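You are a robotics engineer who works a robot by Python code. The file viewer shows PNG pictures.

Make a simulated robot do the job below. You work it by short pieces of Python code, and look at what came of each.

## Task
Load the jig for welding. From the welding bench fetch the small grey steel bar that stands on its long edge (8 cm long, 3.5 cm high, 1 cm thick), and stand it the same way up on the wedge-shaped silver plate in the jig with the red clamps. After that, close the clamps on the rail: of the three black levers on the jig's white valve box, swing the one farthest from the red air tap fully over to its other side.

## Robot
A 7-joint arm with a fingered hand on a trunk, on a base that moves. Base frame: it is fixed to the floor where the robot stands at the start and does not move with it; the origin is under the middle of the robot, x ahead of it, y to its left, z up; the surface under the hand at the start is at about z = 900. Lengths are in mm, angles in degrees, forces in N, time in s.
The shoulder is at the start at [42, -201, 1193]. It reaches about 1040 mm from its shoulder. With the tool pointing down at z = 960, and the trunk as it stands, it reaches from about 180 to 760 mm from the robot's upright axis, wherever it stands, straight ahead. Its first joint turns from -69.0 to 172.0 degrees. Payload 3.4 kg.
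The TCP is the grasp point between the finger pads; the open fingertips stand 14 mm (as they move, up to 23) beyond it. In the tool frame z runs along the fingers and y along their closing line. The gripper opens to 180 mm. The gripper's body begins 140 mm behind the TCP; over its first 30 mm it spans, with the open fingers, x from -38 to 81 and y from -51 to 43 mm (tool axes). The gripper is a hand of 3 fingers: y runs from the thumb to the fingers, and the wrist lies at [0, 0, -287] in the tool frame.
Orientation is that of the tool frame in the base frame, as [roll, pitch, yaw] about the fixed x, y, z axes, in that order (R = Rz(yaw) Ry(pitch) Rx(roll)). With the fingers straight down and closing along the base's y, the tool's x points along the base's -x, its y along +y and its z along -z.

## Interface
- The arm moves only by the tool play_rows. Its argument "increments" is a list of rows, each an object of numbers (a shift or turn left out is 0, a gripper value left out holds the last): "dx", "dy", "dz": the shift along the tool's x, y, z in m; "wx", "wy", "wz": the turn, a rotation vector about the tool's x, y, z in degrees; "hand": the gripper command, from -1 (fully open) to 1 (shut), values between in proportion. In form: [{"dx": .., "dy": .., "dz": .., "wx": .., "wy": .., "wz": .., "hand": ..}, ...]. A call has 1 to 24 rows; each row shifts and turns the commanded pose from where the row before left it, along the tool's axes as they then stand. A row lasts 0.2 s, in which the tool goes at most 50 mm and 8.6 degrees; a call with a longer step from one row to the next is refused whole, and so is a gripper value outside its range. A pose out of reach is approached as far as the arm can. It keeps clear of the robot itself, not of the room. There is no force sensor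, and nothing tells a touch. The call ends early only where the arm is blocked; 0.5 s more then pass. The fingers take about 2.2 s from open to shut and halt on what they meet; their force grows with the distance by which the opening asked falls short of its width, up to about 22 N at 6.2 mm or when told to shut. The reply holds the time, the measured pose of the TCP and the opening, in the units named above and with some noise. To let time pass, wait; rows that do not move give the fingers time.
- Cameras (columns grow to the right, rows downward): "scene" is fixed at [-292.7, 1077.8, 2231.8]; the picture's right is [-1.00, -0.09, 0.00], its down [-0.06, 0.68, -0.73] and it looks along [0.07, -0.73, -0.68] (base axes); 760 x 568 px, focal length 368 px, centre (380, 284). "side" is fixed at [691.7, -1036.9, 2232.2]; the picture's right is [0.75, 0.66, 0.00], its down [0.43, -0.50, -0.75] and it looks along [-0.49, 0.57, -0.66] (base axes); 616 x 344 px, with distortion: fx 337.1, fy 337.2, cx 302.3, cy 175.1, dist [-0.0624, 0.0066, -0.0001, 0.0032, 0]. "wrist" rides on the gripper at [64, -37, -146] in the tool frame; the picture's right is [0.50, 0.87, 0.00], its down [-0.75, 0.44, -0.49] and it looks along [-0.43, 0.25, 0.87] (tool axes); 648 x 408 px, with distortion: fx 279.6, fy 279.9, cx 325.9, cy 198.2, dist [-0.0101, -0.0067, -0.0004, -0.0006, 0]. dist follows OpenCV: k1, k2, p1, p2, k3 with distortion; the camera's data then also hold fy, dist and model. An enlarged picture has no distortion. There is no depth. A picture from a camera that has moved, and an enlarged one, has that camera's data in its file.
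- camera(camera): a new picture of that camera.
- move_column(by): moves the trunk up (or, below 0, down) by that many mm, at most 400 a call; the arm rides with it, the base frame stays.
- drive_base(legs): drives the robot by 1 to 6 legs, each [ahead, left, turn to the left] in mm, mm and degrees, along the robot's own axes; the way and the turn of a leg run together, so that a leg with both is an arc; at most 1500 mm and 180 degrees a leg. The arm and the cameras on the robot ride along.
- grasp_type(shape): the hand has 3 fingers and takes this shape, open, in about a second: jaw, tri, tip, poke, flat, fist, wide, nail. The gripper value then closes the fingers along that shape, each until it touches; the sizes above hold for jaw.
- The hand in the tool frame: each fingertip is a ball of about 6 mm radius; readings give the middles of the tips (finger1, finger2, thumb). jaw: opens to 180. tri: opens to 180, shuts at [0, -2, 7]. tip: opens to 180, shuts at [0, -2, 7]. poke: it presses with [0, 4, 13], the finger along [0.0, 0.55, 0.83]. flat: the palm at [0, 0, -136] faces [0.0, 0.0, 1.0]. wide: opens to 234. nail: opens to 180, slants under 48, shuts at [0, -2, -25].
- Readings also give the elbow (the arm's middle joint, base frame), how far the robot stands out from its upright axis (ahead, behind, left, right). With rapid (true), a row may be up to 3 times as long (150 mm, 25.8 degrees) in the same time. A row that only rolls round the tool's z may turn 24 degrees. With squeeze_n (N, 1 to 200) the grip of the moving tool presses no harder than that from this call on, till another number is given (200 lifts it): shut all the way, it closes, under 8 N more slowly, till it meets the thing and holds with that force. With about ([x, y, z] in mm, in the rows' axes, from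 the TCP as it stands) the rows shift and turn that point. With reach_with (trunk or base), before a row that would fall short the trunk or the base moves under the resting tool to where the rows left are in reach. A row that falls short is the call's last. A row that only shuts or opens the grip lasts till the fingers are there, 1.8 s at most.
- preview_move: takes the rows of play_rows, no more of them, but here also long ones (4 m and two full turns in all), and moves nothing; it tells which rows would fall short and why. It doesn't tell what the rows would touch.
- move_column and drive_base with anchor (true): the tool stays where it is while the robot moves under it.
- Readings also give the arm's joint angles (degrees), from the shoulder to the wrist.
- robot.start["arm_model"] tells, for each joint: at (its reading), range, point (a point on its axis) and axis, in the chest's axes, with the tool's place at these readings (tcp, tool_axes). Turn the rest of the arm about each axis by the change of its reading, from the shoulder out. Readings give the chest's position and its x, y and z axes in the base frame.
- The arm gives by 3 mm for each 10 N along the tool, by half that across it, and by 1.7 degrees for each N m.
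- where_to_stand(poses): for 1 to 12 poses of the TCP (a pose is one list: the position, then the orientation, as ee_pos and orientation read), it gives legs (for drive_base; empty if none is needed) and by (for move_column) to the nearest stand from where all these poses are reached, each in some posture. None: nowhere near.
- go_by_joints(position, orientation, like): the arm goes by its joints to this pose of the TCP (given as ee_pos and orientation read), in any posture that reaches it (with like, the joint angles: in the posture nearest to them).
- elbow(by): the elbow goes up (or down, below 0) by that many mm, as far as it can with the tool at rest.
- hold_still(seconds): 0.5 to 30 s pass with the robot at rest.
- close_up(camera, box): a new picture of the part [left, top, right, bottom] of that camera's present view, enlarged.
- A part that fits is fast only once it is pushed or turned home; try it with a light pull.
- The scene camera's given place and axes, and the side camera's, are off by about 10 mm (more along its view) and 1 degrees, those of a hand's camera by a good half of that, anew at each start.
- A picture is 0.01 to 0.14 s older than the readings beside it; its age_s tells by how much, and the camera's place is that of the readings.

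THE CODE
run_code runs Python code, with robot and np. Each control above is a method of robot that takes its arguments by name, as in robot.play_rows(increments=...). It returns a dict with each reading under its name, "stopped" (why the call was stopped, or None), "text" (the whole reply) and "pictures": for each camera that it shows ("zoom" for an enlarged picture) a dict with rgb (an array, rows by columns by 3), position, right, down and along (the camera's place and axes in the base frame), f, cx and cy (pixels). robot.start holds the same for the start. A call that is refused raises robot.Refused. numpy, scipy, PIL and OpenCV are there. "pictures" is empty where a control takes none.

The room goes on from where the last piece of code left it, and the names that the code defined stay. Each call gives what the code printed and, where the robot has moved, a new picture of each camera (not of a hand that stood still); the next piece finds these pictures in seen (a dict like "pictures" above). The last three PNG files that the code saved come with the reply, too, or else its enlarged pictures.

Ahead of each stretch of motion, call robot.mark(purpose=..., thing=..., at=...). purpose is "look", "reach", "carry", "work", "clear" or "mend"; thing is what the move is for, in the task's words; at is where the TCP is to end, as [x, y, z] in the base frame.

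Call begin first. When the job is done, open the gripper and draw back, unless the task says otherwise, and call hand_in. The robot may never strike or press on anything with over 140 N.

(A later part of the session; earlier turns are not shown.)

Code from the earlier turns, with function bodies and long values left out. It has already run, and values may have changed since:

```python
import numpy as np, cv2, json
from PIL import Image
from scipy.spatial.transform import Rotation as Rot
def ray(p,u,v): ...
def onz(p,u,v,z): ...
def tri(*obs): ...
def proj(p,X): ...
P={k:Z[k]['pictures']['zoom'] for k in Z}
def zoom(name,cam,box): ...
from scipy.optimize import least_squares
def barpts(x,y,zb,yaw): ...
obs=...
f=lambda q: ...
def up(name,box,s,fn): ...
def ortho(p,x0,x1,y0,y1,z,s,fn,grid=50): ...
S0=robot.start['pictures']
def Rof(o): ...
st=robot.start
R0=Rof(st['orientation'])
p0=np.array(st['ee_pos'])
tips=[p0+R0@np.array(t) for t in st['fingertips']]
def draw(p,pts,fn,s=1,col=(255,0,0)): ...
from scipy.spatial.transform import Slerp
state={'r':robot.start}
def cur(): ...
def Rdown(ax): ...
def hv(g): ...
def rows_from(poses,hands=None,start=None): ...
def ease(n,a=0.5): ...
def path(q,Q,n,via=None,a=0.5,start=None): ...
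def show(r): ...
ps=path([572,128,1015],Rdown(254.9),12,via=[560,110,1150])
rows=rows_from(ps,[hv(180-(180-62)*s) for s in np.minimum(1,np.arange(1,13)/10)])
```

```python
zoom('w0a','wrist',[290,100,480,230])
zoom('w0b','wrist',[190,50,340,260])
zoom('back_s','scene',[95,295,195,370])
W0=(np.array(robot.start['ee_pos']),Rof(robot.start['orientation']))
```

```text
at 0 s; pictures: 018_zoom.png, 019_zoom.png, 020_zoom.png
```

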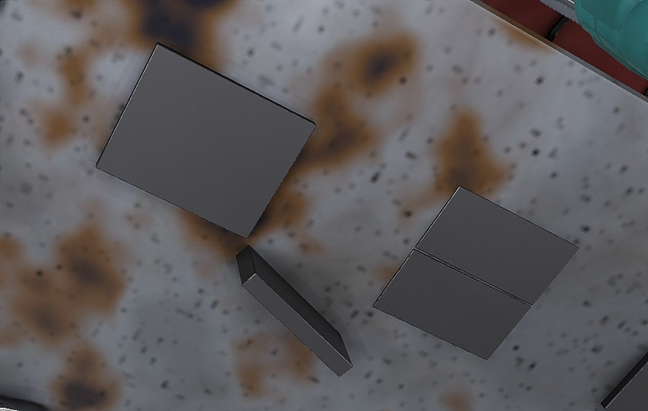

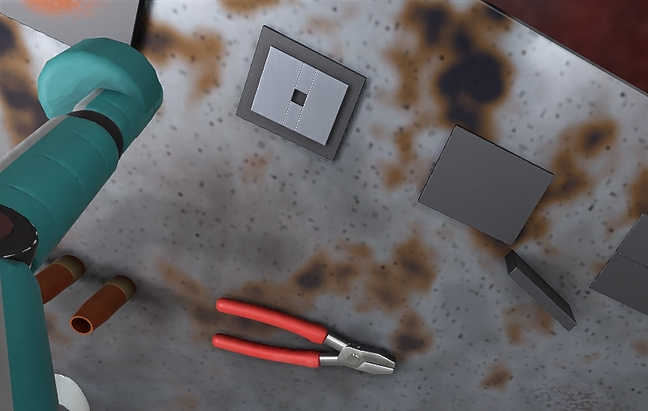

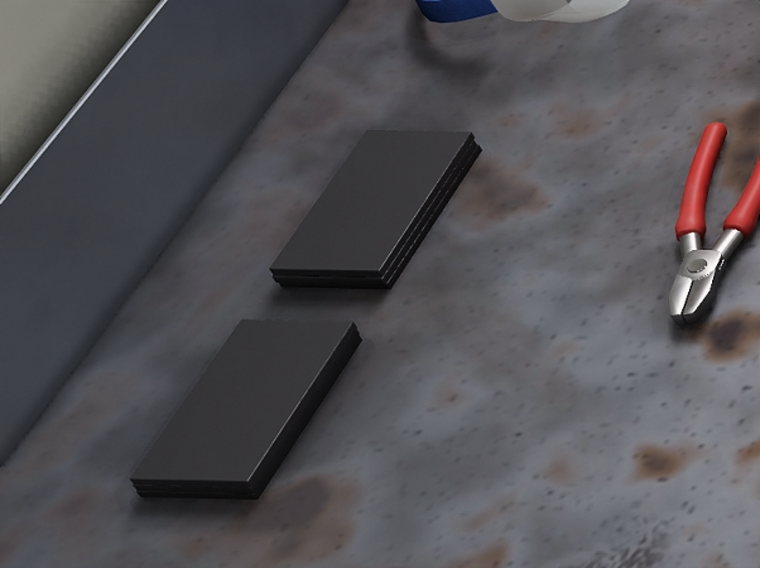

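```python
robot.mark(purpose='reach',thing='small grey steel bar',at=[572,128,1015])
r=show(robot.play_rows(increments=rows))
W1=cur();P['w1']=r['pictures'].get('wrist')
zoom('w1a','wrist',[200,110,460,330])
```

```text
clock: 3.8
ee_pos: [571.6, 127.4, 1015.8]
orientation: [-179.9, 0.0, -105.1]
finger_gap: 62.0
shape: jaw
fingertips: [[31.7, 18.9, 6.9], [-32.1, 19.2, 6.9], [-0.6, -36.9, 6.5]]
joint angles: [106.5, 3.7, -91.9, 63.5, -78.7, 94.5, 75.2]
elbow: [417.2, -194.9, 1271.3]
joints allow a turn about the tool's z of: [100.0, -240.0]
trunk travel left (down, up): [-300.0, 242.0]
robot x, y, heading: [-1.8, 1.6, 0.1]
stands out: [677.0, 255.0, 235.0, 272.0]
chest position: [26.5, -1.1, 1191.3]
chest axes: [[0.997, 0.0001, -0.0776], [0.0, 1.0, 0.0016], [0.0776, -0.0016, 0.997]]
at 4 s; pictures: scene, wrist, side, 022_zoom.png
```

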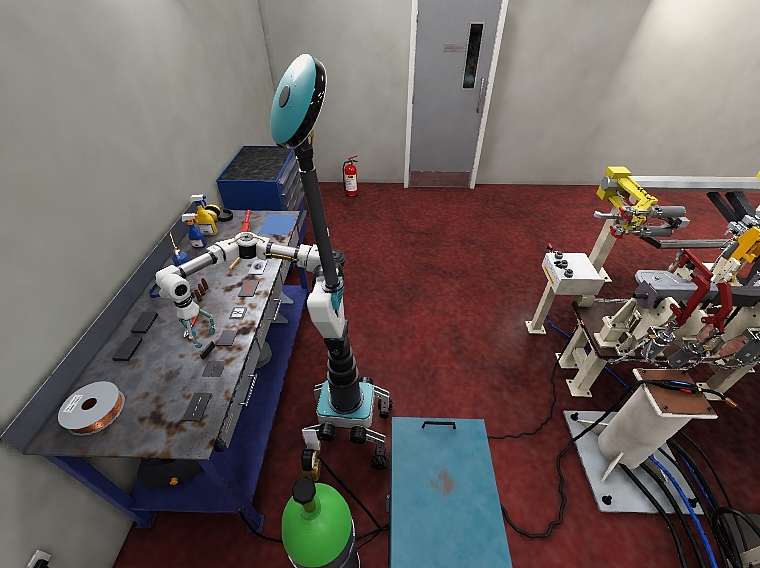

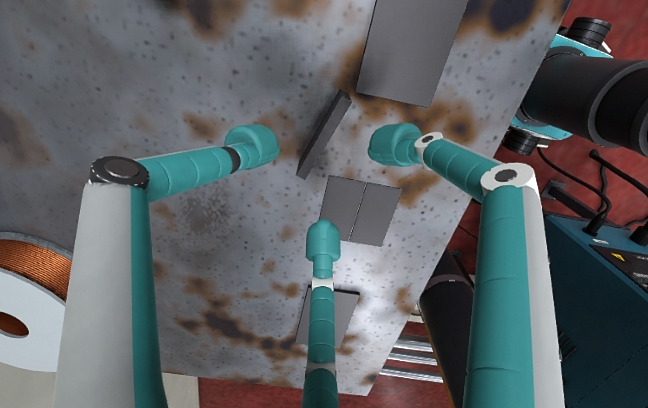

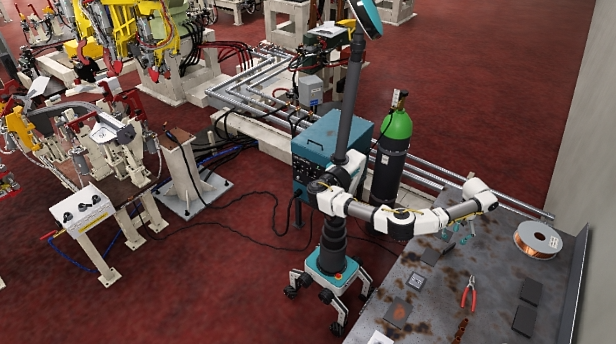

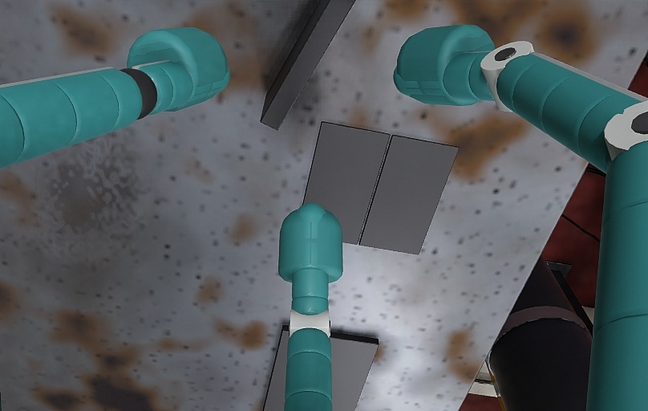

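```python
zoom('w1b','wrist',[270,75,450,190])
zoom('h1_s','scene',[160,295,250,365])
zoom('h1_d','side',[410,205,500,265])
```

```text
at 4 s; pictures: 024_zoom.png, 025_zoom.png, 026_zoom.png
```

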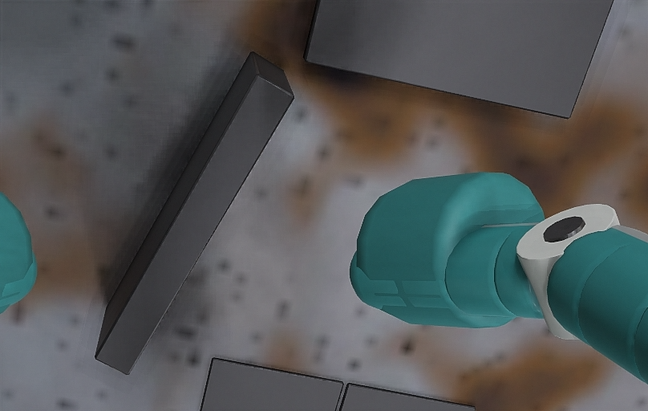

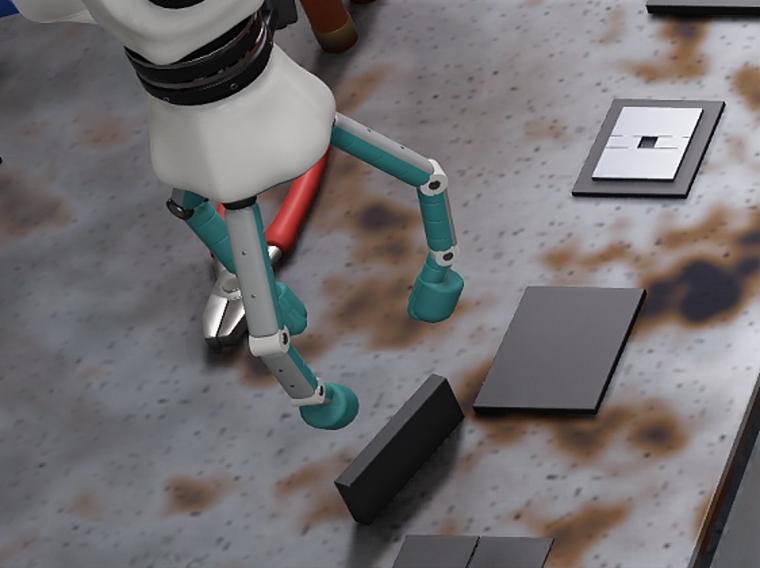

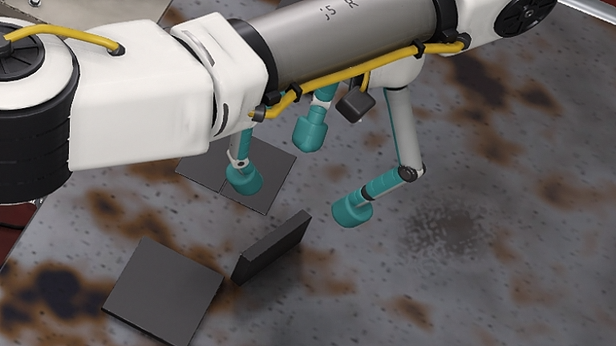

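```python
r=state['r'];tips1=[W1[0]+W1[1]@np.array(t) for t in r['fingertips']]
zoom('w1t','wrist',[215,110,435,270])
im=np.ascontiguousarray(cv2.resize(P['w1t']['rgb'],None,fx=2,fy=2,interpolation=cv2.INTER_CUBIC))
for t in tips1:
    u,v=proj(P['w1t'],t)[0];d=(t-P['w1t']['position'])@P['w1t']['along'];print(u,v,d,P['w1t']['f']*6/d)
    cv2.circle(im,(int(2*u),int(2*v)),int(2*P['w1t']['f']*6/d),(255,0,0),1)
Image.fromarray(im).save('a.png')
camof=lambda n:'wrist' if (n.startswith('w') or n.endswith('_w')) else ('scene' if n.endswith('_s') else 'side')
def adj(p,q):
    A=np.array([p['right'],p['down'],p['along']]).T
    B=A@Rot.from_rotvec(q[3:6],degrees=True).as_matrix()
    o=dict(p);o['position']=p['position']+A@q[:3];o['right'],o['down'],o['along']=B.T;return o
PT={'A1':[('w0a',157,43),('bar_s',492,193),('bar_d',131,250)],
'A2':[('w0a',316,124),('w1b',570,117),('bar_s',453,286),('bar_d',170,180)],
'A3':[('w0a',247,237),('w1b',306,60),('bar_s',358,284),('bar_d',251,217)],
'A4':[('w0a',96,166),('bar_s',400,191),('bar_d',213,290)],
'B1':[('w0a',373,305),('w1a',321,122),('w1b',213,358),('bar_s',307,384),('bar_d',294,157)],
'B2':[('w0a',459,186),('w1a',459,147),('bar_s',420,386),('bar_d',204,114)],
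'B3':[('w0a',579,247),('w1a',420,254),('bar_s',381,484),('bar_d',234,59)],
'B4':[('w0a',488,359),('bar_s',263,481),('bar_d',324,100)],
'pin':[('pl_s',270,174),('pl_d',197,205)],'pc1':[('pl_s',83,114),('pl_d',160,293)],'pc2':[('pl_s',345,120),('pl_d',65,224)],
'hubR':[('lev_s',465,293),('lev_d',363,189)],'hubF':[('lev_s',379,144),('lev_d',159,305)],'tipR':[('lev_s',237,203),('lev_d',357,289)],'tipF':[('lev_s',219,170),('lev_d',313,314)],
'boxLb':[('valve_s',494,178),('valve_d',172,145)],'boxRf':[('valve_s',267,486),('valve_d',476,155)]}
BO=[('bar_w',c,uv) for c,uv in obs]+[('w1b',(-1,-1,1),(259,76)),('w1b',(-1,1,1),(294,96)),('w1b',(1,1,1),(129,374)),('w1b',(1,-1,1),(95,357)),('w1b',(-1,-1,0),(251,52)),('w1b',(-1,1,0),(282,69)),
('bar_s',(-1,-1,1),(326,260)),('bar_s',(-1,1,1),(337,262)),('bar_s',(1,1,1),(262,346)),('bar_s',(1,-1,1),(250,344)),('bar_s',(-1,1,0),(351,292)),('bar_s',(1,1,0),(276,376)),
('bar_d',(-1,-1,1),(277,203)),('bar_d',(-1,1,1),(268,197)),('bar_d',(1,1,1),(330,153)),('bar_d',(1,-1,1),(339,159)),('bar_d',(-1,-1,0),(268,227)),('bar_d',(-1,1,0),(258,221))]
KN=[]
def bundle():
    keys=list(PT);X0=[tri(*[(P[n],u,v) for n,u,v in PT[k]])[0] for k in keys]
    def res(x):
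        q={'wrist':x[:6],'scene':x[6:12],'side':x[12:18]};C={}
        def g(n):
            if n not in C:C[n]=adj(P[n],q[camof(n)])
            return C[n]
        out=[x[:3]/4,x[3:6]/0.5,x[6:9]/10,x[9:12]/0.8,x[12:15]/10,x[15:18]/0.8]
        bp=barpts(*x[18:22])
        for n,c,uv in BO: out.append((proj(g(n),bp(*c))[0]-uv)/1.8)
        for i,k in enumerate(keys):
            for n,u,v in PT[k]: out.append((proj(g(n),x[22+3*i:25+3*i])[0]-(u,v))/1.5)
        for n,X,uv,s in KN: out.append((proj(g(n),X)[0]-uv)/s)
        return np.concatenate(out)
    s=least_squares(res,np.r_[np.zeros(18),575,128,900,1.3,np.ravel(X0)],x_scale='jac')
    cov=np.linalg.inv(s.jac.T@s.jac);sd=np.sqrt(np.diag(cov))
    print('rms',np.sqrt(np.mean(s.fun**2)));print('cams',np.round(s.x[:18].reshape(3,6),2).tolist());print('bar',s.x[18:21],np.degrees(s.x[21]),'sd',sd[18:21])
    for i,k in enumerate(keys):print(k,s.x[22+3*i:25+3*i],sd[22+3*i:25+3*i])
    return s
s=bundle()
```

```text
462.22710839617025 103.78512120480492 160.16767100269348 26.814400016641155
321.9119491991615 306.0324827704595 187.41422276343593 22.916083617736533
173.6608735960596 105.45937951287904 159.71585464374286 26.890254631137555
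rms 0.4823547523895539
cams [[-1.22, -1.99, -0.72, 0.16, 0.14, -0.21], [0.91, 0.31, -10.72, 0.92, -0.1, -0.09], [-7.88, 11.98, -6.34, 0.02, -0.46, 0.6]]
bar [573.8 127.6 892.7] 75.10181171169445 sd [0.9 1.  3.9]
A1 [490.9  -8.9 896.3] [1.1 1.  4.1]
A2 [484.5  81.  896.8] [0.9 0.8 4. ]
A3 [554.5  85.5 897.4] [0.9 1.  4. ]
A4 [559.9  -3.9 898. ] [1.2 1.1 4.1]
B1 [555.  172.2 894. ] [0.9 1.  4. ]
B2 [474.6 166.7 894.7] [0.9 1.  4. ]
B3 [468.6 246.6 894.3] [1.1 1.1 4. ]
B4 [549.6 252.1 894.3] [1.2 1.3 4.1]
pin [-1639.8  -532.    958.5] [11.  11.6 13.2]
pc1 [-1572.   -596.7   943.3] [10.6 11.4 13. ]
pc2 [-1720.3  -603.7   944.2] [11.7 12.1 13.7]
hubR [-1332.8  -807.8   746.1] [ 9.7 10.7 13. ]
hubF [-1325.8  -902.6   746.7] [10.  11.  13.2]
tipR [-1249.2  -840.5   759.8] [ 9.3 10.4 12.6]
tipF [-1247.2  -860.6   760.6] [ 9.3 10.5 12.6]
boxLb [-1518.  -1061.6   702.5] [11.9 12.6 14.8]
boxRf [-1272.2  -748.9   590.9] [ 9.4 10.5 13.5]
at 4 s; pictures: a.png
```

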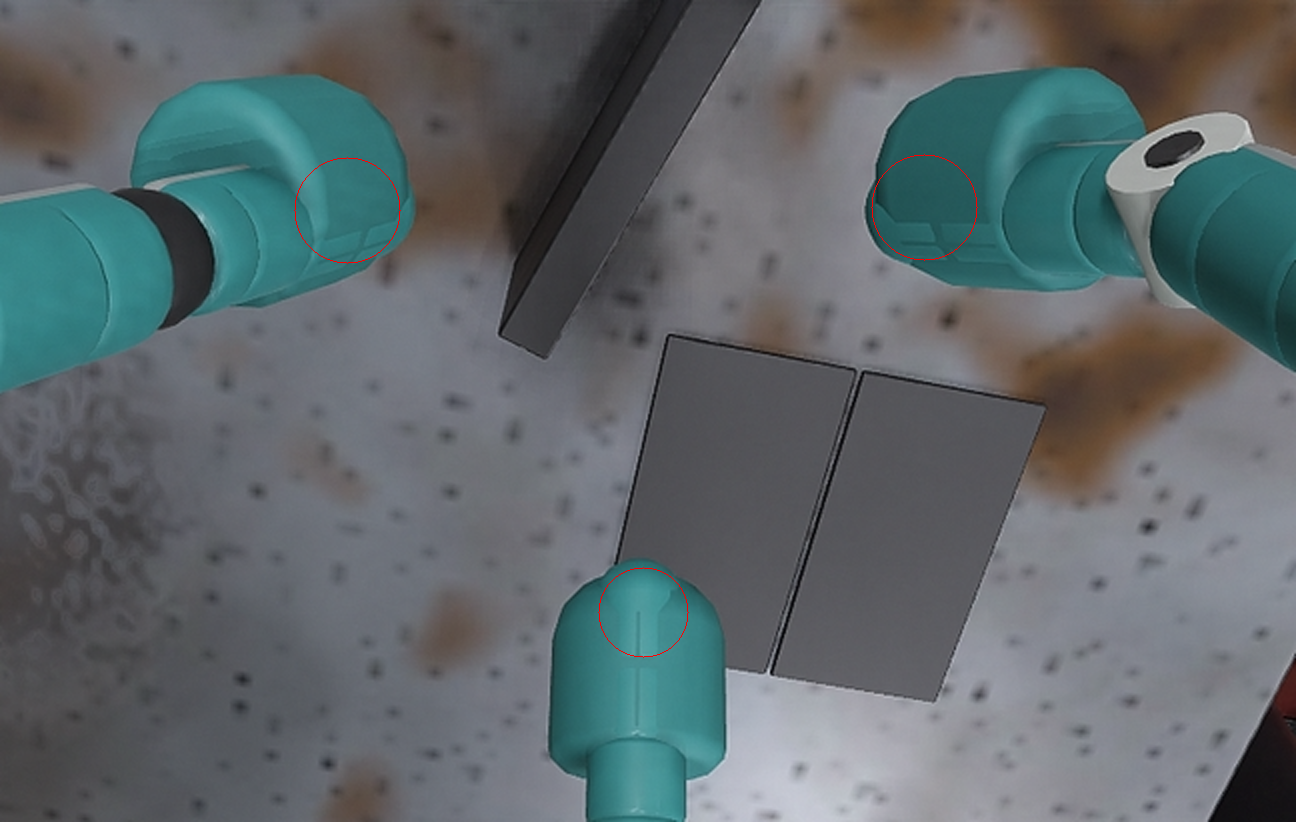

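```python
KN=[('w1t',tips1[0],(463,104),2.5),('w1t',tips1[1],(318.7,305.5),2.5),('w1t',tips1[2],(177,104.5),2.5),
('h1_s',tips1[0],(421,310),4),('h1_s',tips1[2],(298,325),4),('h1_s',tips1[1],(336,415),5),
('h1_d',tips1[2],(341,216),4),('h1_d',tips1[1],(307,145),4),('h1_d',tips1[0],(250,187),4)]
s=bundle()
CQ={'wrist':s.x[:6],'scene':s.x[6:12],'side':s.x[12:18]}
G=lambda n:adj(P[n],CQ[camof(n)])
draw(G('h1_s'),tips1,'a.png');draw(G('h1_d'),tips1,'b.png',2)
```

```text
rms 0.6569307460771673
cams [[-0.44, 1.0, -5.33, 0.11, 0.12, -0.33], [2.62, -4.99, -9.92, 0.9, -0.21, -0.06], [-5.77, 6.04, -6.48, -0.07, -0.5, 0.48]]
bar [573.3 127.6 900.1] 75.19119351483106 sd [0.3 0.4 1.1]
A1 [490.9  -8.6 904. ] [0.9 0.7 1.8]
A2 [484.6  81.  904.2] [0.6 0.5 1.4]
A3 [554.1  85.6 905.2] [0.5 0.5 1.5]
A4 [559.6  -3.5 905.9] [0.9 0.8 1.7]
B1 [554.5 171.7 901.7] [0.4 0.6 1.5]
B2 [474.5 166.3 902.2] [0.6 0.7 1.5]
B3 [468.5 245.9 901.7] [0.7 0.9 1.5]
B4 [549.  251.5 901.9] [0.8 0.9 1.6]
pin [-1634.8  -534.    961.1] [10.3 10.3 11.9]
pc1 [-1567.   -598.5   946.1] [ 9.9 10.2 11.7]
pc2 [-1715.1  -605.8   946.6] [11.  10.8 12.4]
hubR [-1327.6  -808.8   749.6] [ 9.   9.7 11.6]
hubF [-1320.6  -903.3   750.2] [ 9.2  9.9 11.8]
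tipR [-1244.2  -841.2   763.4] [ 8.5  9.4 11.2]
tipF [-1242.1  -861.2   764.2] [ 8.6  9.5 11.3]
boxLb [-1512.3 -1062.4   705.5] [11.  11.5 13.4]
boxRf [-1267.   -749.9   594.8] [ 8.8  9.5 12.1]
at 4 s; pictures: a.png, b.png
```

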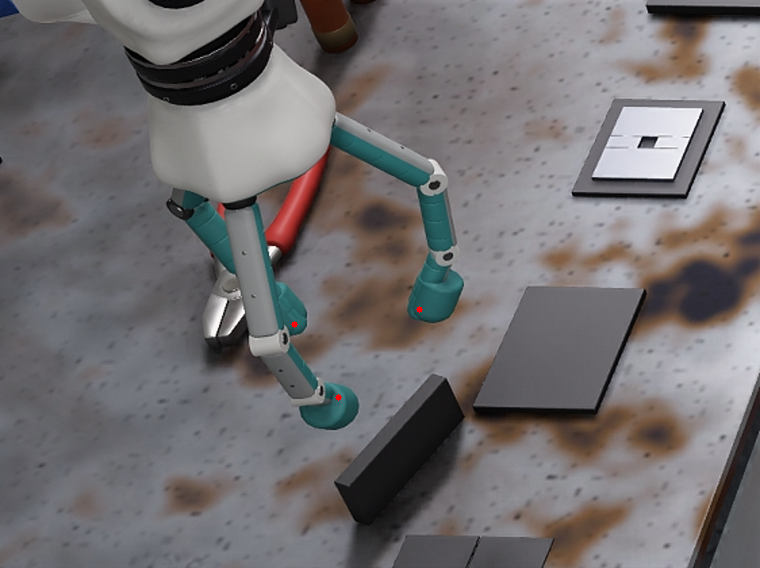

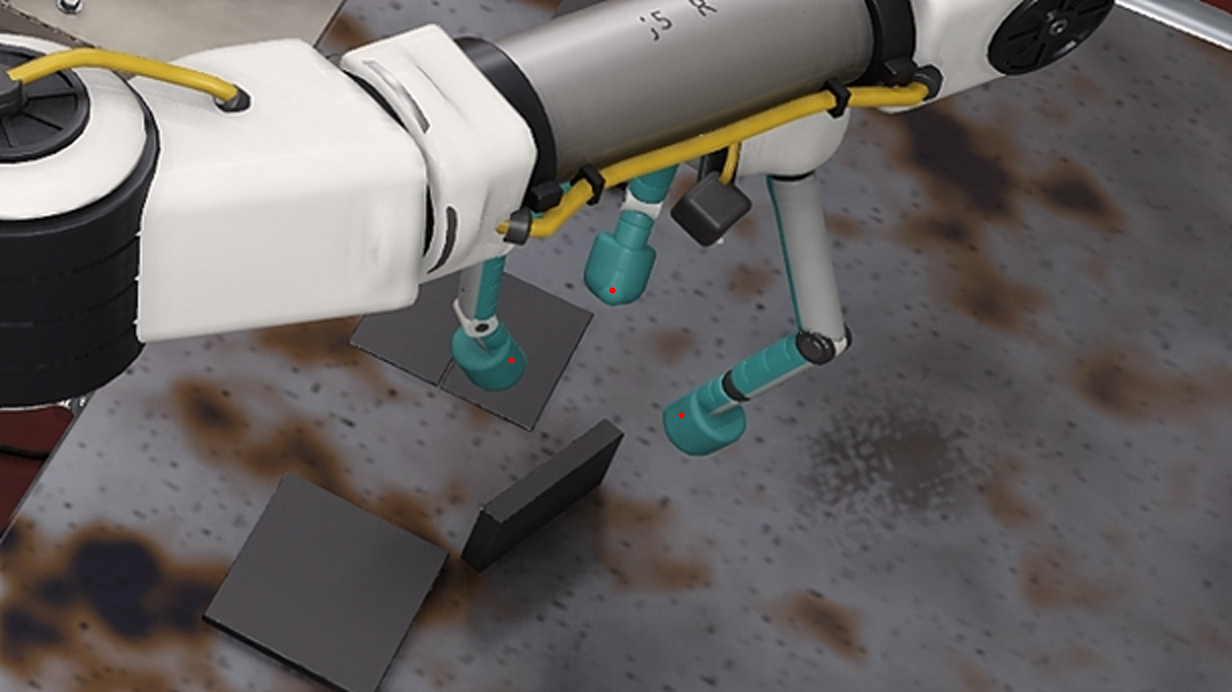

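```python
Q=Rdown(255.2);tg=np.array([573.3,127.6,931.0])+3.7*Q[:,1]
robot.mark(purpose='reach',thing='small grey steel bar',at=tg.round(1).tolist())
ps=path(tg,Q,6,via=[tg[0],tg[1],985],a=0.8)
r=show(robot.play_rows(increments=rows_from(ps,[hv(g) for g in (56,50,46,42,40,40)])))
W2=cur()
zoom('w2','wrist',[220,90,430,290])
```

```text
clock: 5.5
ee_pos: [569.4, 129.2, 931.8]
orientation: [179.8, 0.1, -104.7]
finger_gap: 40.3
shape: jaw
fingertips: [[21.9, 12.7, 6.7], [-22.1, 12.9, 6.5], [0.2, -27.0, 7.0]]
joint angles: [100.3, 4.2, -95.1, 66.3, -82.7, 88.2, 76.3]
elbow: [427.5, -196.4, 1230.2]
joints allow a turn about the tool's z of: [100.0, -240.0]
trunk travel left (down, up): [-300.0, 242.0]
robot x, y, heading: [-1.8, 1.6, 0.1]
stands out: [676.0, 255.0, 235.0, 273.0]
chest position: [26.7, -1.1, 1191.3]
chest axes: [[0.997, 0.0001, -0.0778], [0.0, 1.0, 0.0016], [0.0778, -0.0016, 0.997]]
at 5 s; pictures: scene, wrist, side, 029_zoom.png
```

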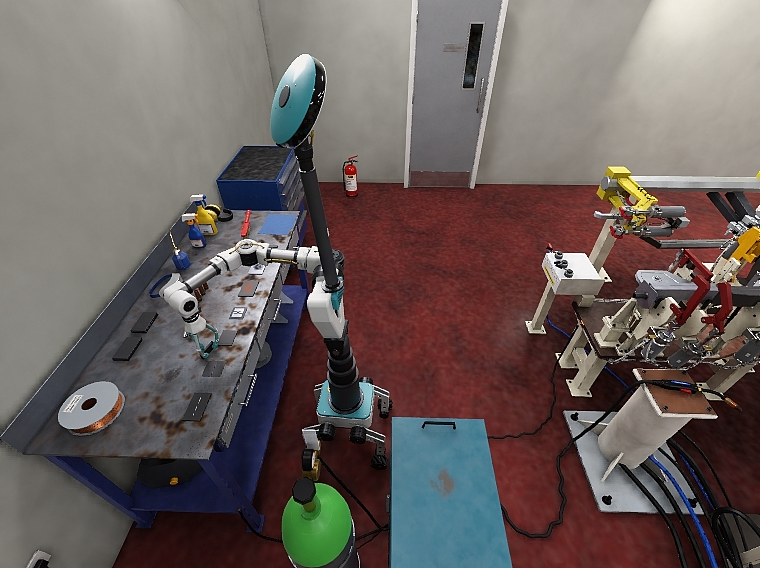

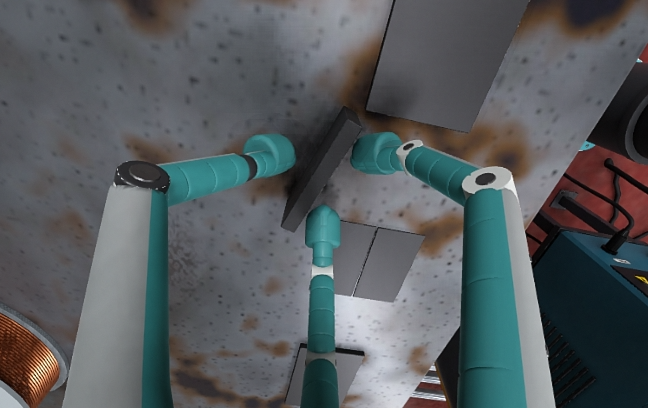

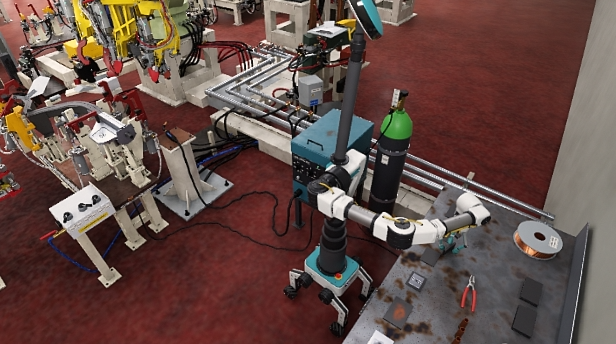

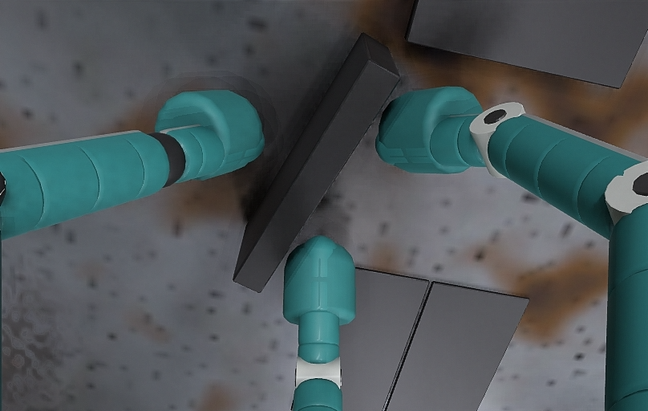

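```python
o2=[((-1,-1,1),(369,60)),((-1,1,1),(400,78)),((1,1,1),(260,293)),((1,-1,1),(233,280)),((-1,-1,0),(362,33))]
g=G('w2')
rr=least_squares(lambda q:np.concatenate([proj(g,barpts(*q)(*c))[0]-uv for c,uv in o2]),[573,127,900,1.3]);print(rr.x,np.degrees(rr.x[3]),rr.fun)
bt=W2[1].T@(rr.x[:3]-W2[0]);print('bar foot in tool',bt)
if abs(bt[1]+3.7)<2:
    r=show(robot.play_rows(increments=[dict(hand=hv(28)),dict(hand=hv(20)),dict(hand=1.0),dict(hand=1.0)],squeeze_n=18))
    W3=cur();zoom('w3','wrist',[220,90,430,290])
```

```text
[572.7 128.2 900.3   1.3] 75.45135213276116 [-0.3 -0.3  0.9  1.3  0.7 -0.2 -0.5 -0.2 -1.  -0.8]
bar foot in tool [ 0.1 -3.6 31.5]
clock: 7.1
ee_pos: [569.4, 129.0, 931.6]
orientation: [179.8, 0.1, -104.7]
finger_gap: 17.9
shape: jaw
fingertips: [[4.1, 5.4, 4.0], [-3.8, 4.8, 4.4], [0.5, -12.5, 4.5]]
joint angles: [100.3, 4.3, -95.1, 66.4, -82.7, 88.2, 76.3]
elbow: [427.9, -200.7, 1229.2]
joints allow a turn about the tool's z of: [100.0, -240.0]
trunk travel left (down, up): [-300.0, 242.0]
robot x, y, heading: [-1.8, 1.6, 0.1]
stands out: [676.0, 255.0, 235.0, 273.0]
chest position: [26.7, -1.2, 1191.3]
chest axes: [[0.997, 0.0001, -0.0778], [0.0, 1.0, 0.0017], [0.0778, -0.0017, 0.997]]
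at 7 s; pictures: scene, wrist, side, 032_zoom.png
```

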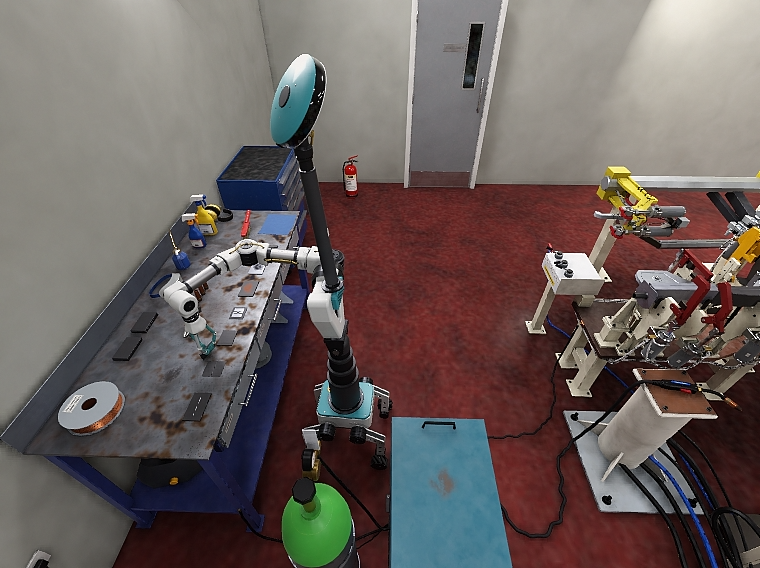

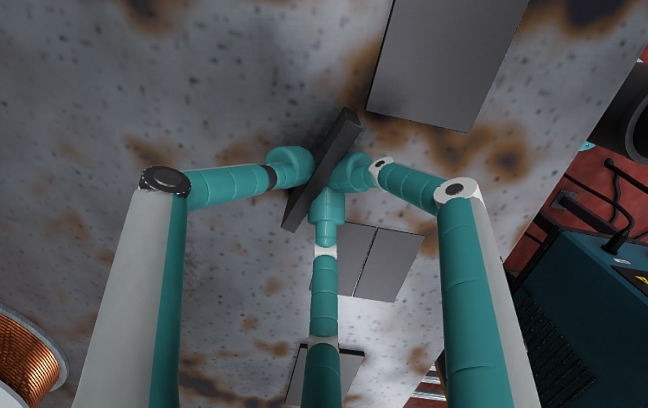

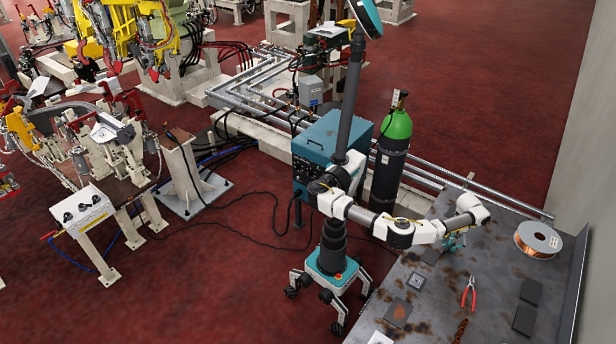

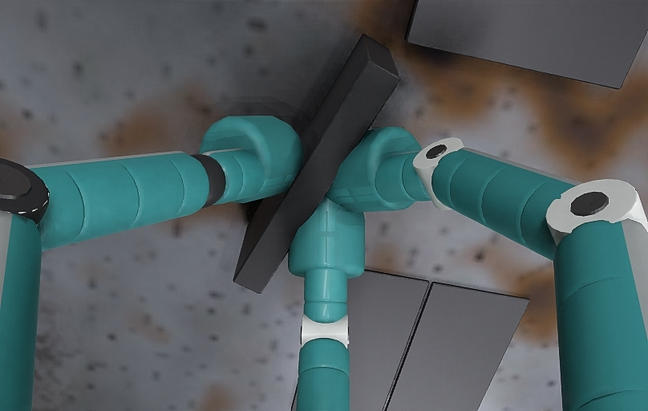

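```python
AM=robot.start['arm_model']
def fk(q):
    R=np.eye(3);t=np.zeros(3);pts=[]
    for a,p,ax,qq in zip(AM['at'],AM['point'],AM['axis'],q):
        p=np.array(p);pts.append(R@p+t)
        Ri=Rot.from_rotvec(np.array(ax)/np.linalg.norm(ax)*(qq-a),degrees=True).as_matrix()
        t=R@(p-Ri@p)+t;R=R@Ri
    return R@np.array(AM['tcp'])+t,R@np.array(AM['tool_axes']).T,pts
r=state['r'];CH=np.array(r['chest position']);CA=np.array(r['chest axes']).T
p,R,_=fk(r['joint angles']);print(CH+CA@p)
def ik(pw,Rw,stand,dz,q0):
    Rz=Rot.from_euler('z',stand[2],degrees=True).as_matrix()
    c=Rz@(CH+[0,0,dz])+[stand[0],stand[1],0];A=Rz@CA
    lo,hi=np.array(AM['range']).T
    def f(q):
        p,R,_=fk(q);return np.r_[c+A@p-pw,5*Rot.from_matrix((A@R).T@Rw).as_rotvec(degrees=True),0.02*(q-q0)]
    s=least_squares(f,np.clip(q0,lo+1,hi-1),bounds=(lo,hi))
    return s.x,np.linalg.norm(s.fun[:6]),c+A@fk(s.x)[2][3]
q0=np.array(r['joint angles'])
for stand in [(-930,-650,183),(-940,-580,183),(-900,-700,170)]:
    print(stand)
    for z in (1100,960): 
        q,e,el=ik(np.array([-1585,-510,z]),Rdown(93.4),stand,0,q0);print(' plate',z,q,round(e,1),el)
    for dz in (0,-100,-200):
        q2,e,el=ik(np.array([-1290,-820,735]),Rdown(160),stand,dz,q);print(' lever',dz,q2,round(e,1),el)
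print(robot.where_to_stand(poses=[[-1585,-510,1100,180,0,93.4],[-1585,-510,960,180,0,93.4],[-1290,-820,735,180,0,160]])['text'])
ortho(G('pl_d'),-1900,-1500,-640,-350,946,2.5,'a.png')
print('clamp head1',tri((G('jig_s'),450,224),(G('jig_d'),312,30)))
print('loc3',tri((G('jig_s'),530,222),(G('jig_d'),222,95)))
```

```text
[564.9 133.  933.5]
(-930, -650, 183)
 plate 1100 [112.1  32.4 -91.5  61.7 -80.3 104.2  30. ] 0.0 [-1317.6  -292.4  1295. ]
 plate 960 [102.2  36.  -95.2  69.7 -83.7  91.6  33.1] 0.0 [-1320.2  -271.2  1233.6]
 lever 0 [  84.1    3.3 -104.3   93.6 -101.4   75.9   26. ] 0.0 [-1360.3  -482.6  1114.9]
 lever -100 [ 92.4   4.5 -98.2  98.3 -93.1  82.   27.2] 0.0 [-1367.9  -475.7  1073.7]
 lever -200 [100.5   5.1 -91.6  99.2 -84.   87.9  26.8] 0.0 [-1366.3  -471.6  1032.1]
(-940, -580, 183)
 plate 1100 [111.7  25.9 -90.7  61.6 -79.3 103.5  36.4] 0.0 [-1343.2  -262.9  1298.6]
 plate 960 [102.   29.2 -94.8  69.5 -83.3  91.3  39.7] 0.0 [-1349.3  -242.4  1235.4]
 lever 0 [  83.9   -7.2 -104.6   83.1  -98.8   75.7   25.7] 0.0 [-1358.4  -482.3  1115. ]
 lever -100 [ 92.3  -6.  -98.2  87.9 -91.6  81.9  27.1] 0.0 [-1367.5  -475.5  1073.4]
 lever -200 [100.4  -5.4 -91.4  88.7 -83.8  88.1  26.9] 0.0 [-1366.7  -471.6  1030.7]
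(-900, -700, 170)
 plate 1100 [111.   11.6 -93.   35.9 -80.5 103.4  11.5] 0.0 [-1261.3  -387.9  1299.5]
 plate 960 [100.8  16.4 -95.1  46.8 -83.1  91.9  16.8] 0.0 [-1264.   -355.   1231.4]
 lever 0 [  84.6   -2.1 -105.1   88.9  -99.7   75.2   13.5] 0.0 [-1286.   -476.3  1118.3]
 lever -100 [ 92.6  -0.8 -98.4  93.6 -92.2  81.7  14.7] 0.0 [-1292.   -467.2  1074.9]
 lever -200 [100.3  -0.1 -91.3  94.5 -84.1  88.2  14.5] 0.0 [-1289.9  -463.3  1030.3]
legs: [[-1050.0, -300.0, 0.0]]
by: 0.0
clamp head1 (array([-1645.8,  -345. ,  1151.5]), [20.9, 20.9])
loc3 (array([-1834.5,  -473.2,  1037.9]), [0.0, 0.0])
at 7 s; pictures: scene, wrist, side, a.png
```

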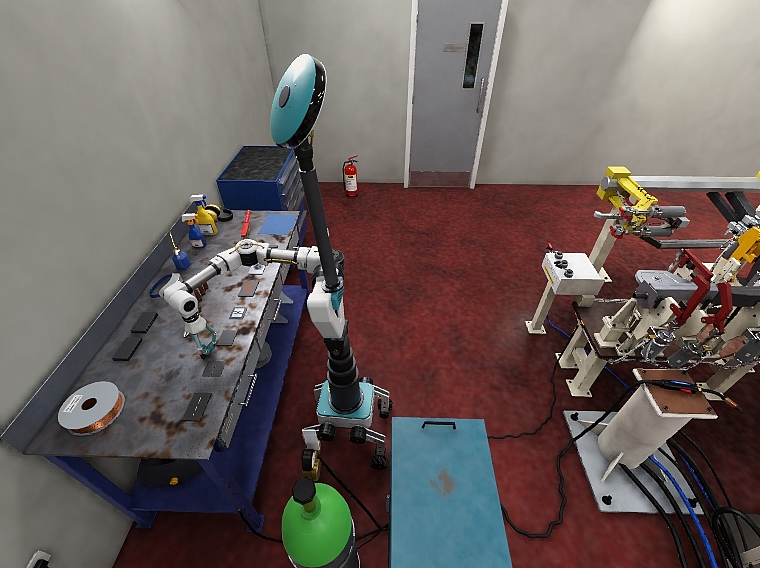

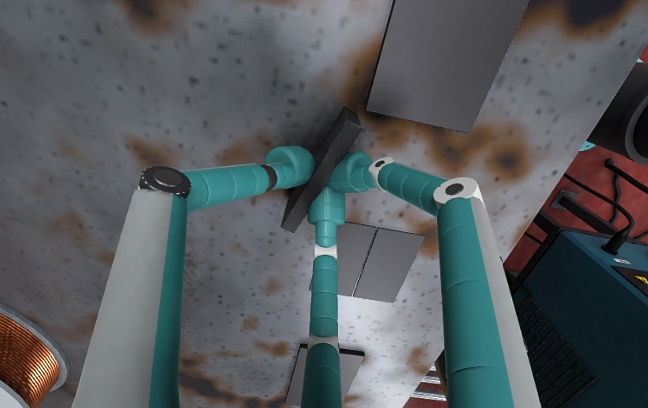

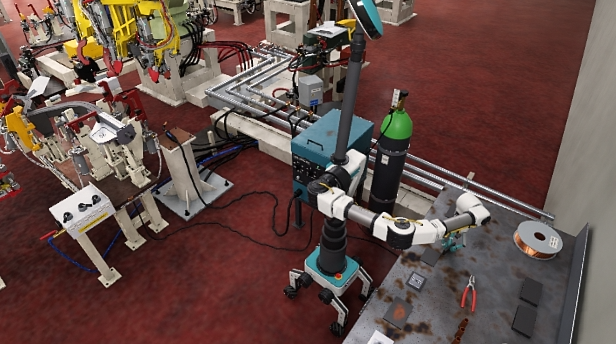

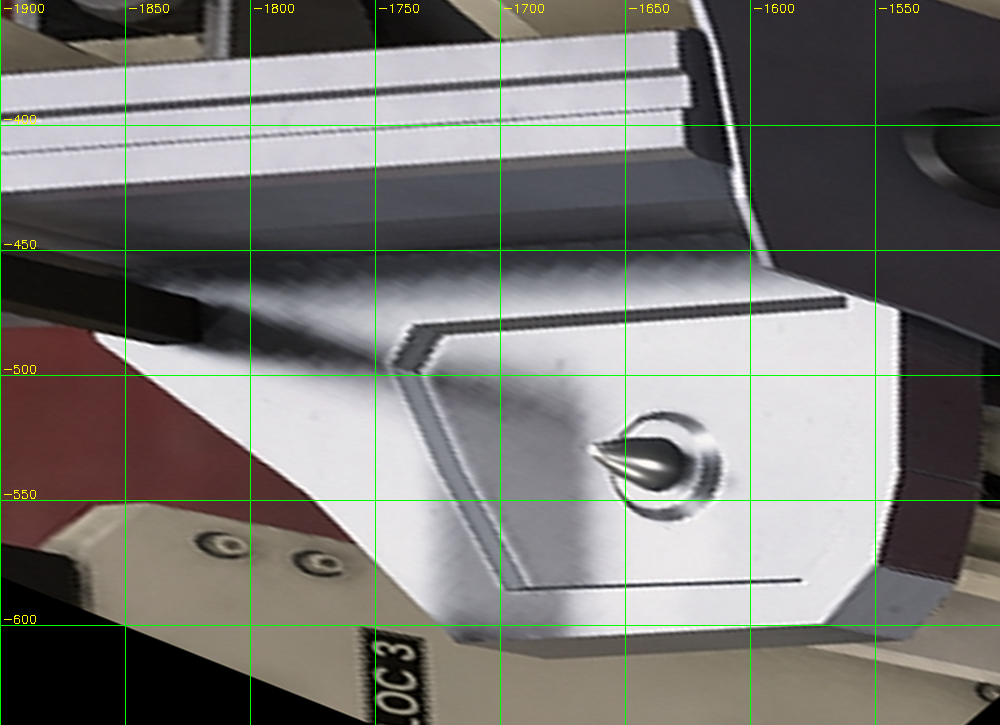

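```python
zoom('cl_s','scene',[660,240,760,340])
zoom('cl_d','side',[85,78,160,128])
```

```text
at 7 s; pictures: 036_zoom.png, 037_zoom.png
```

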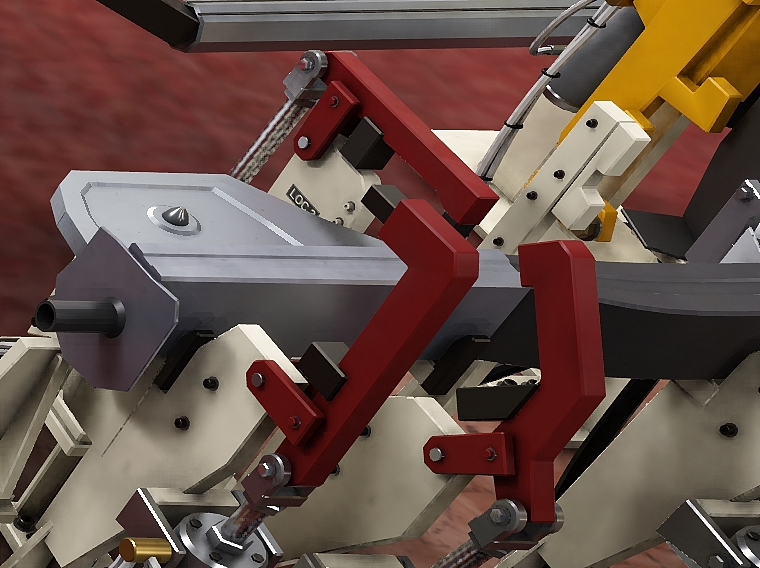

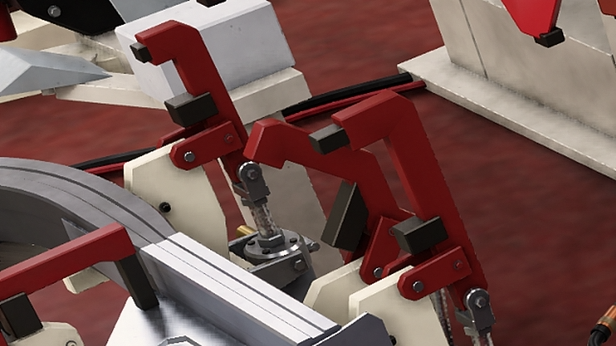

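```python
print('pad',tri((G('cl_s'),372,187),(G('cl_d'),317,141)))
print('head',tri((G('cl_s'),404,199),(G('cl_d'),343,124)))
print('elbow',tri((G('cl_s'),457,252),(G('cl_d'),398,95)))
print('endplate',tri((G('pl_s'),135,209),(G('pl_d'),331,197)),tri((G('pl_s'),262,333),(G('pl_d'),464,117)),tri((G('pl_s'),190,235),(G('pl_d'),370,157)))
p,R=cur()
ps=[(p+[0,0,6],R),(p+[0,0,20],R),(p+[0,0,42],R)]
ps+=path([570,-70,1110],Rdown(270),10,via=[570,120,1100],a=0.35,start=ps[-1])
robot.mark(purpose='carry',thing='small grey steel bar',at=[570,-70,1110])
r=show(robot.play_rows(increments=rows_from(ps)))
W4=cur();zoom('w4','wrist',[220,90,430,290])
```

```text
pad (array([-1588.5,  -321.5,  1161.3]), [1.0, 1.0])
head (array([-1589.7,  -291.9,  1170.8]), [2.0, 2.0])
elbow (array([-1593.5,  -227.1,  1175. ]), [0.2, 0.2])
endplate (array([-1527.3,  -471.9,   981.8]), [1.4, 1.4]) (array([-1535.9,  -358.2,   994.7]), [0.3, 0.3]) (array([-1532.3,  -433.7,   996.6]), [1.0, 1.0])
clock: 10.3
ee_pos: [569.7, -69.4, 1111.7]
orientation: [-179.8, 0.1, -90.0]
finger_gap: 16.8
shape: jaw
fingertips: [[5.2, 2.6, 4.7], [-3.5, 3.4, 3.8], [0.1, -14.2, 5.7]]
joint angles: [115.4, 28.0, -88.9, 77.2, -74.8, 104.2, 51.2]
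elbow: [375.0, -355.5, 1305.0]
joints allow a turn about the tool's z of: [120.0, -220.0]
trunk travel left (down, up): [-300.0, 242.0]
robot x, y, heading: [-1.8, 1.6, 0.1]
stands out: [674.0, 255.0, 235.0, 431.0]
chest position: [30.1, -4.3, 1181.4]
chest axes: [[0.9962, 0.0003, -0.087], [0.0, 1.0, 0.0035], [0.087, -0.0035, 0.9962]]
at 10 s; pictures: scene, wrist, side, 039_zoom.png
```

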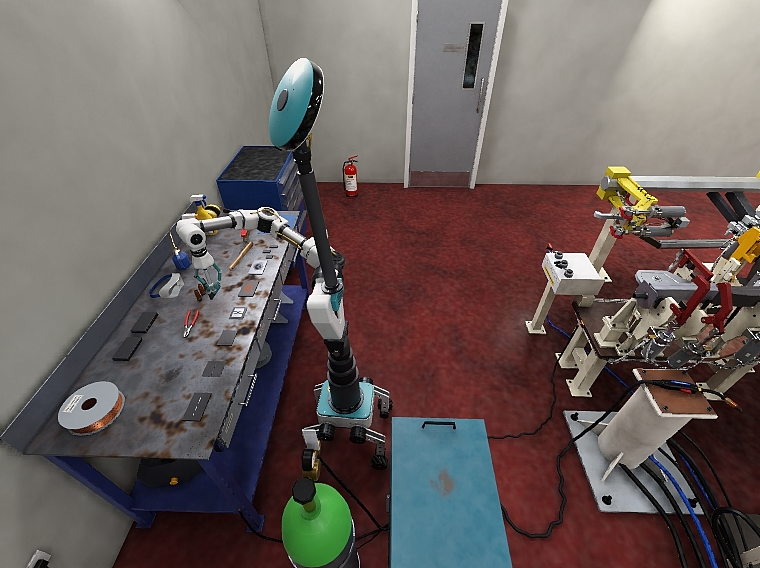

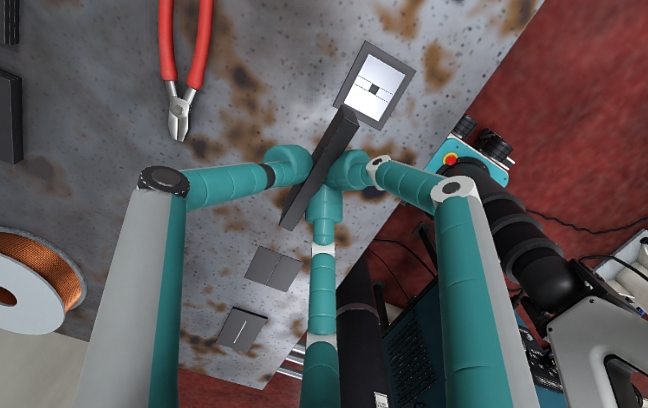

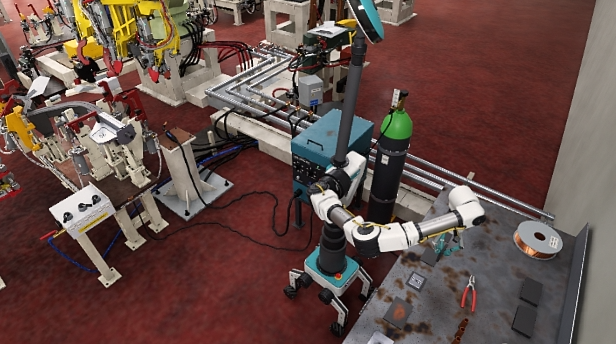

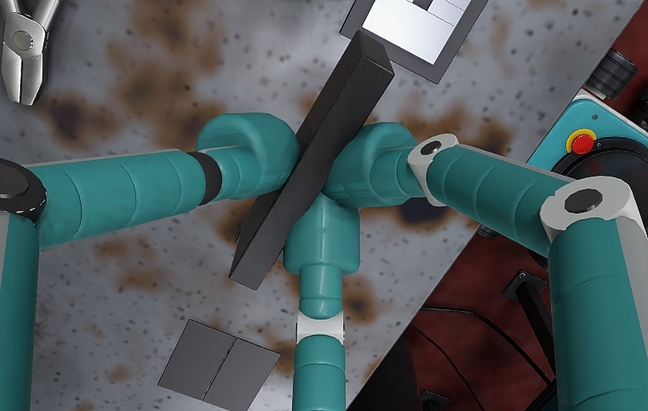

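```python
robot.mark(purpose='carry',thing='small grey steel bar',at=[-1513,-580,1110])
r=show(robot.drive_base(legs=[[-220,-440,-65]]))
```

```text
clock: 14.1
ee_pos: [-225.7, -782.4, 1111.7]
orientation: [-179.8, 0.0, -155.5]
finger_gap: 16.2
shape: jaw
fingertips: [[4.5, 1.9, 3.9], [-5.3, 1.4, 4.9], [0.1, -14.2, 5.7]]
joint angles: [115.4, 28.0, -89.0, 77.1, -74.8, 104.2, 51.2]
elbow: [-564.1, -726.3, 1307.8]
trunk travel left (down, up): [-288.0, 254.0]
robot x, y, heading: [-395.0, -232.5, -65.4]
stands out: [674.0, 288.0, 264.0, 431.0]
chest position: [-391.4, -265.3, 1181.9]
chest axes: [[0.4136, -0.9063, -0.087], [0.9098, 0.4149, 0.0034], [0.033, -0.0806, 0.9962]]
cut short: leg 1
at 14 s; pictures: scene, wrist, side
```

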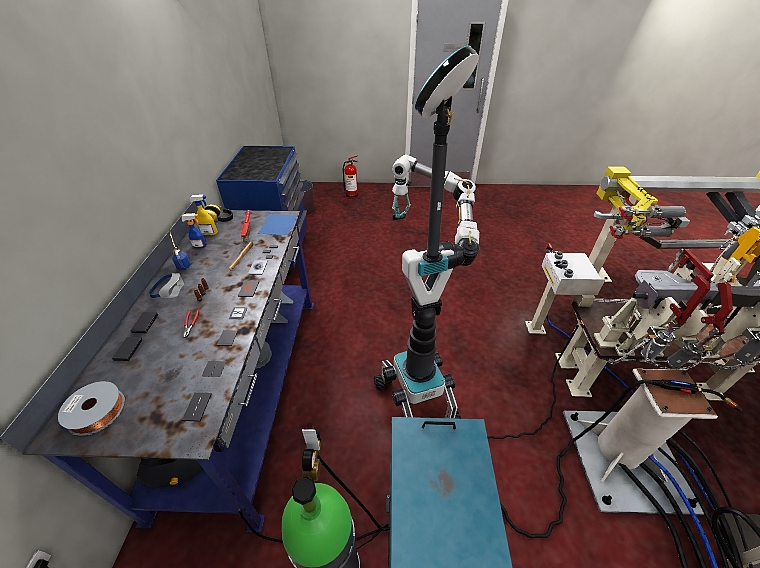

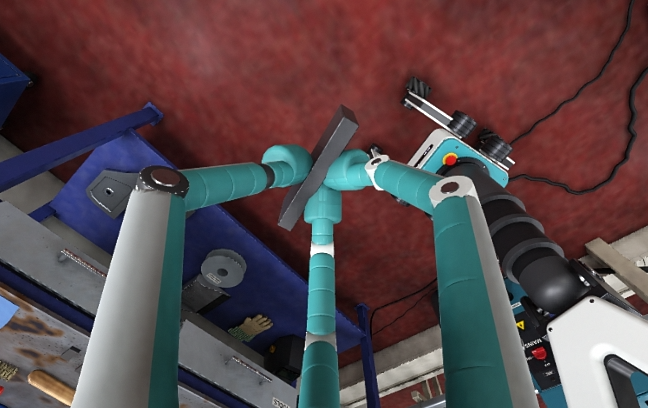

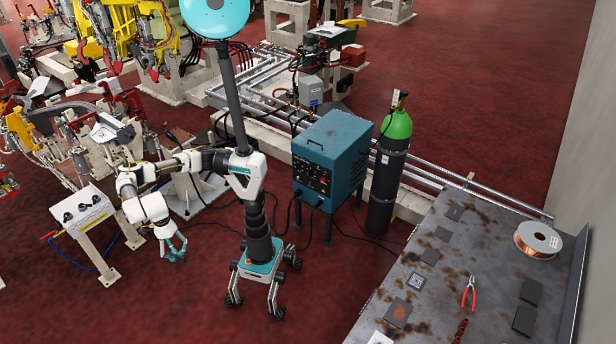

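```python
print(r['stopped'],r.get('cut short'))
zoom('w5','wrist',[220,90,430,290])
zoom('b_d','side',[190,220,350,330])
zoom('b_s','scene',[360,330,490,440])
```

```text
None leg 1
at 14 s; pictures: 043_zoom.png, 044_zoom.png, 045_zoom.png
```

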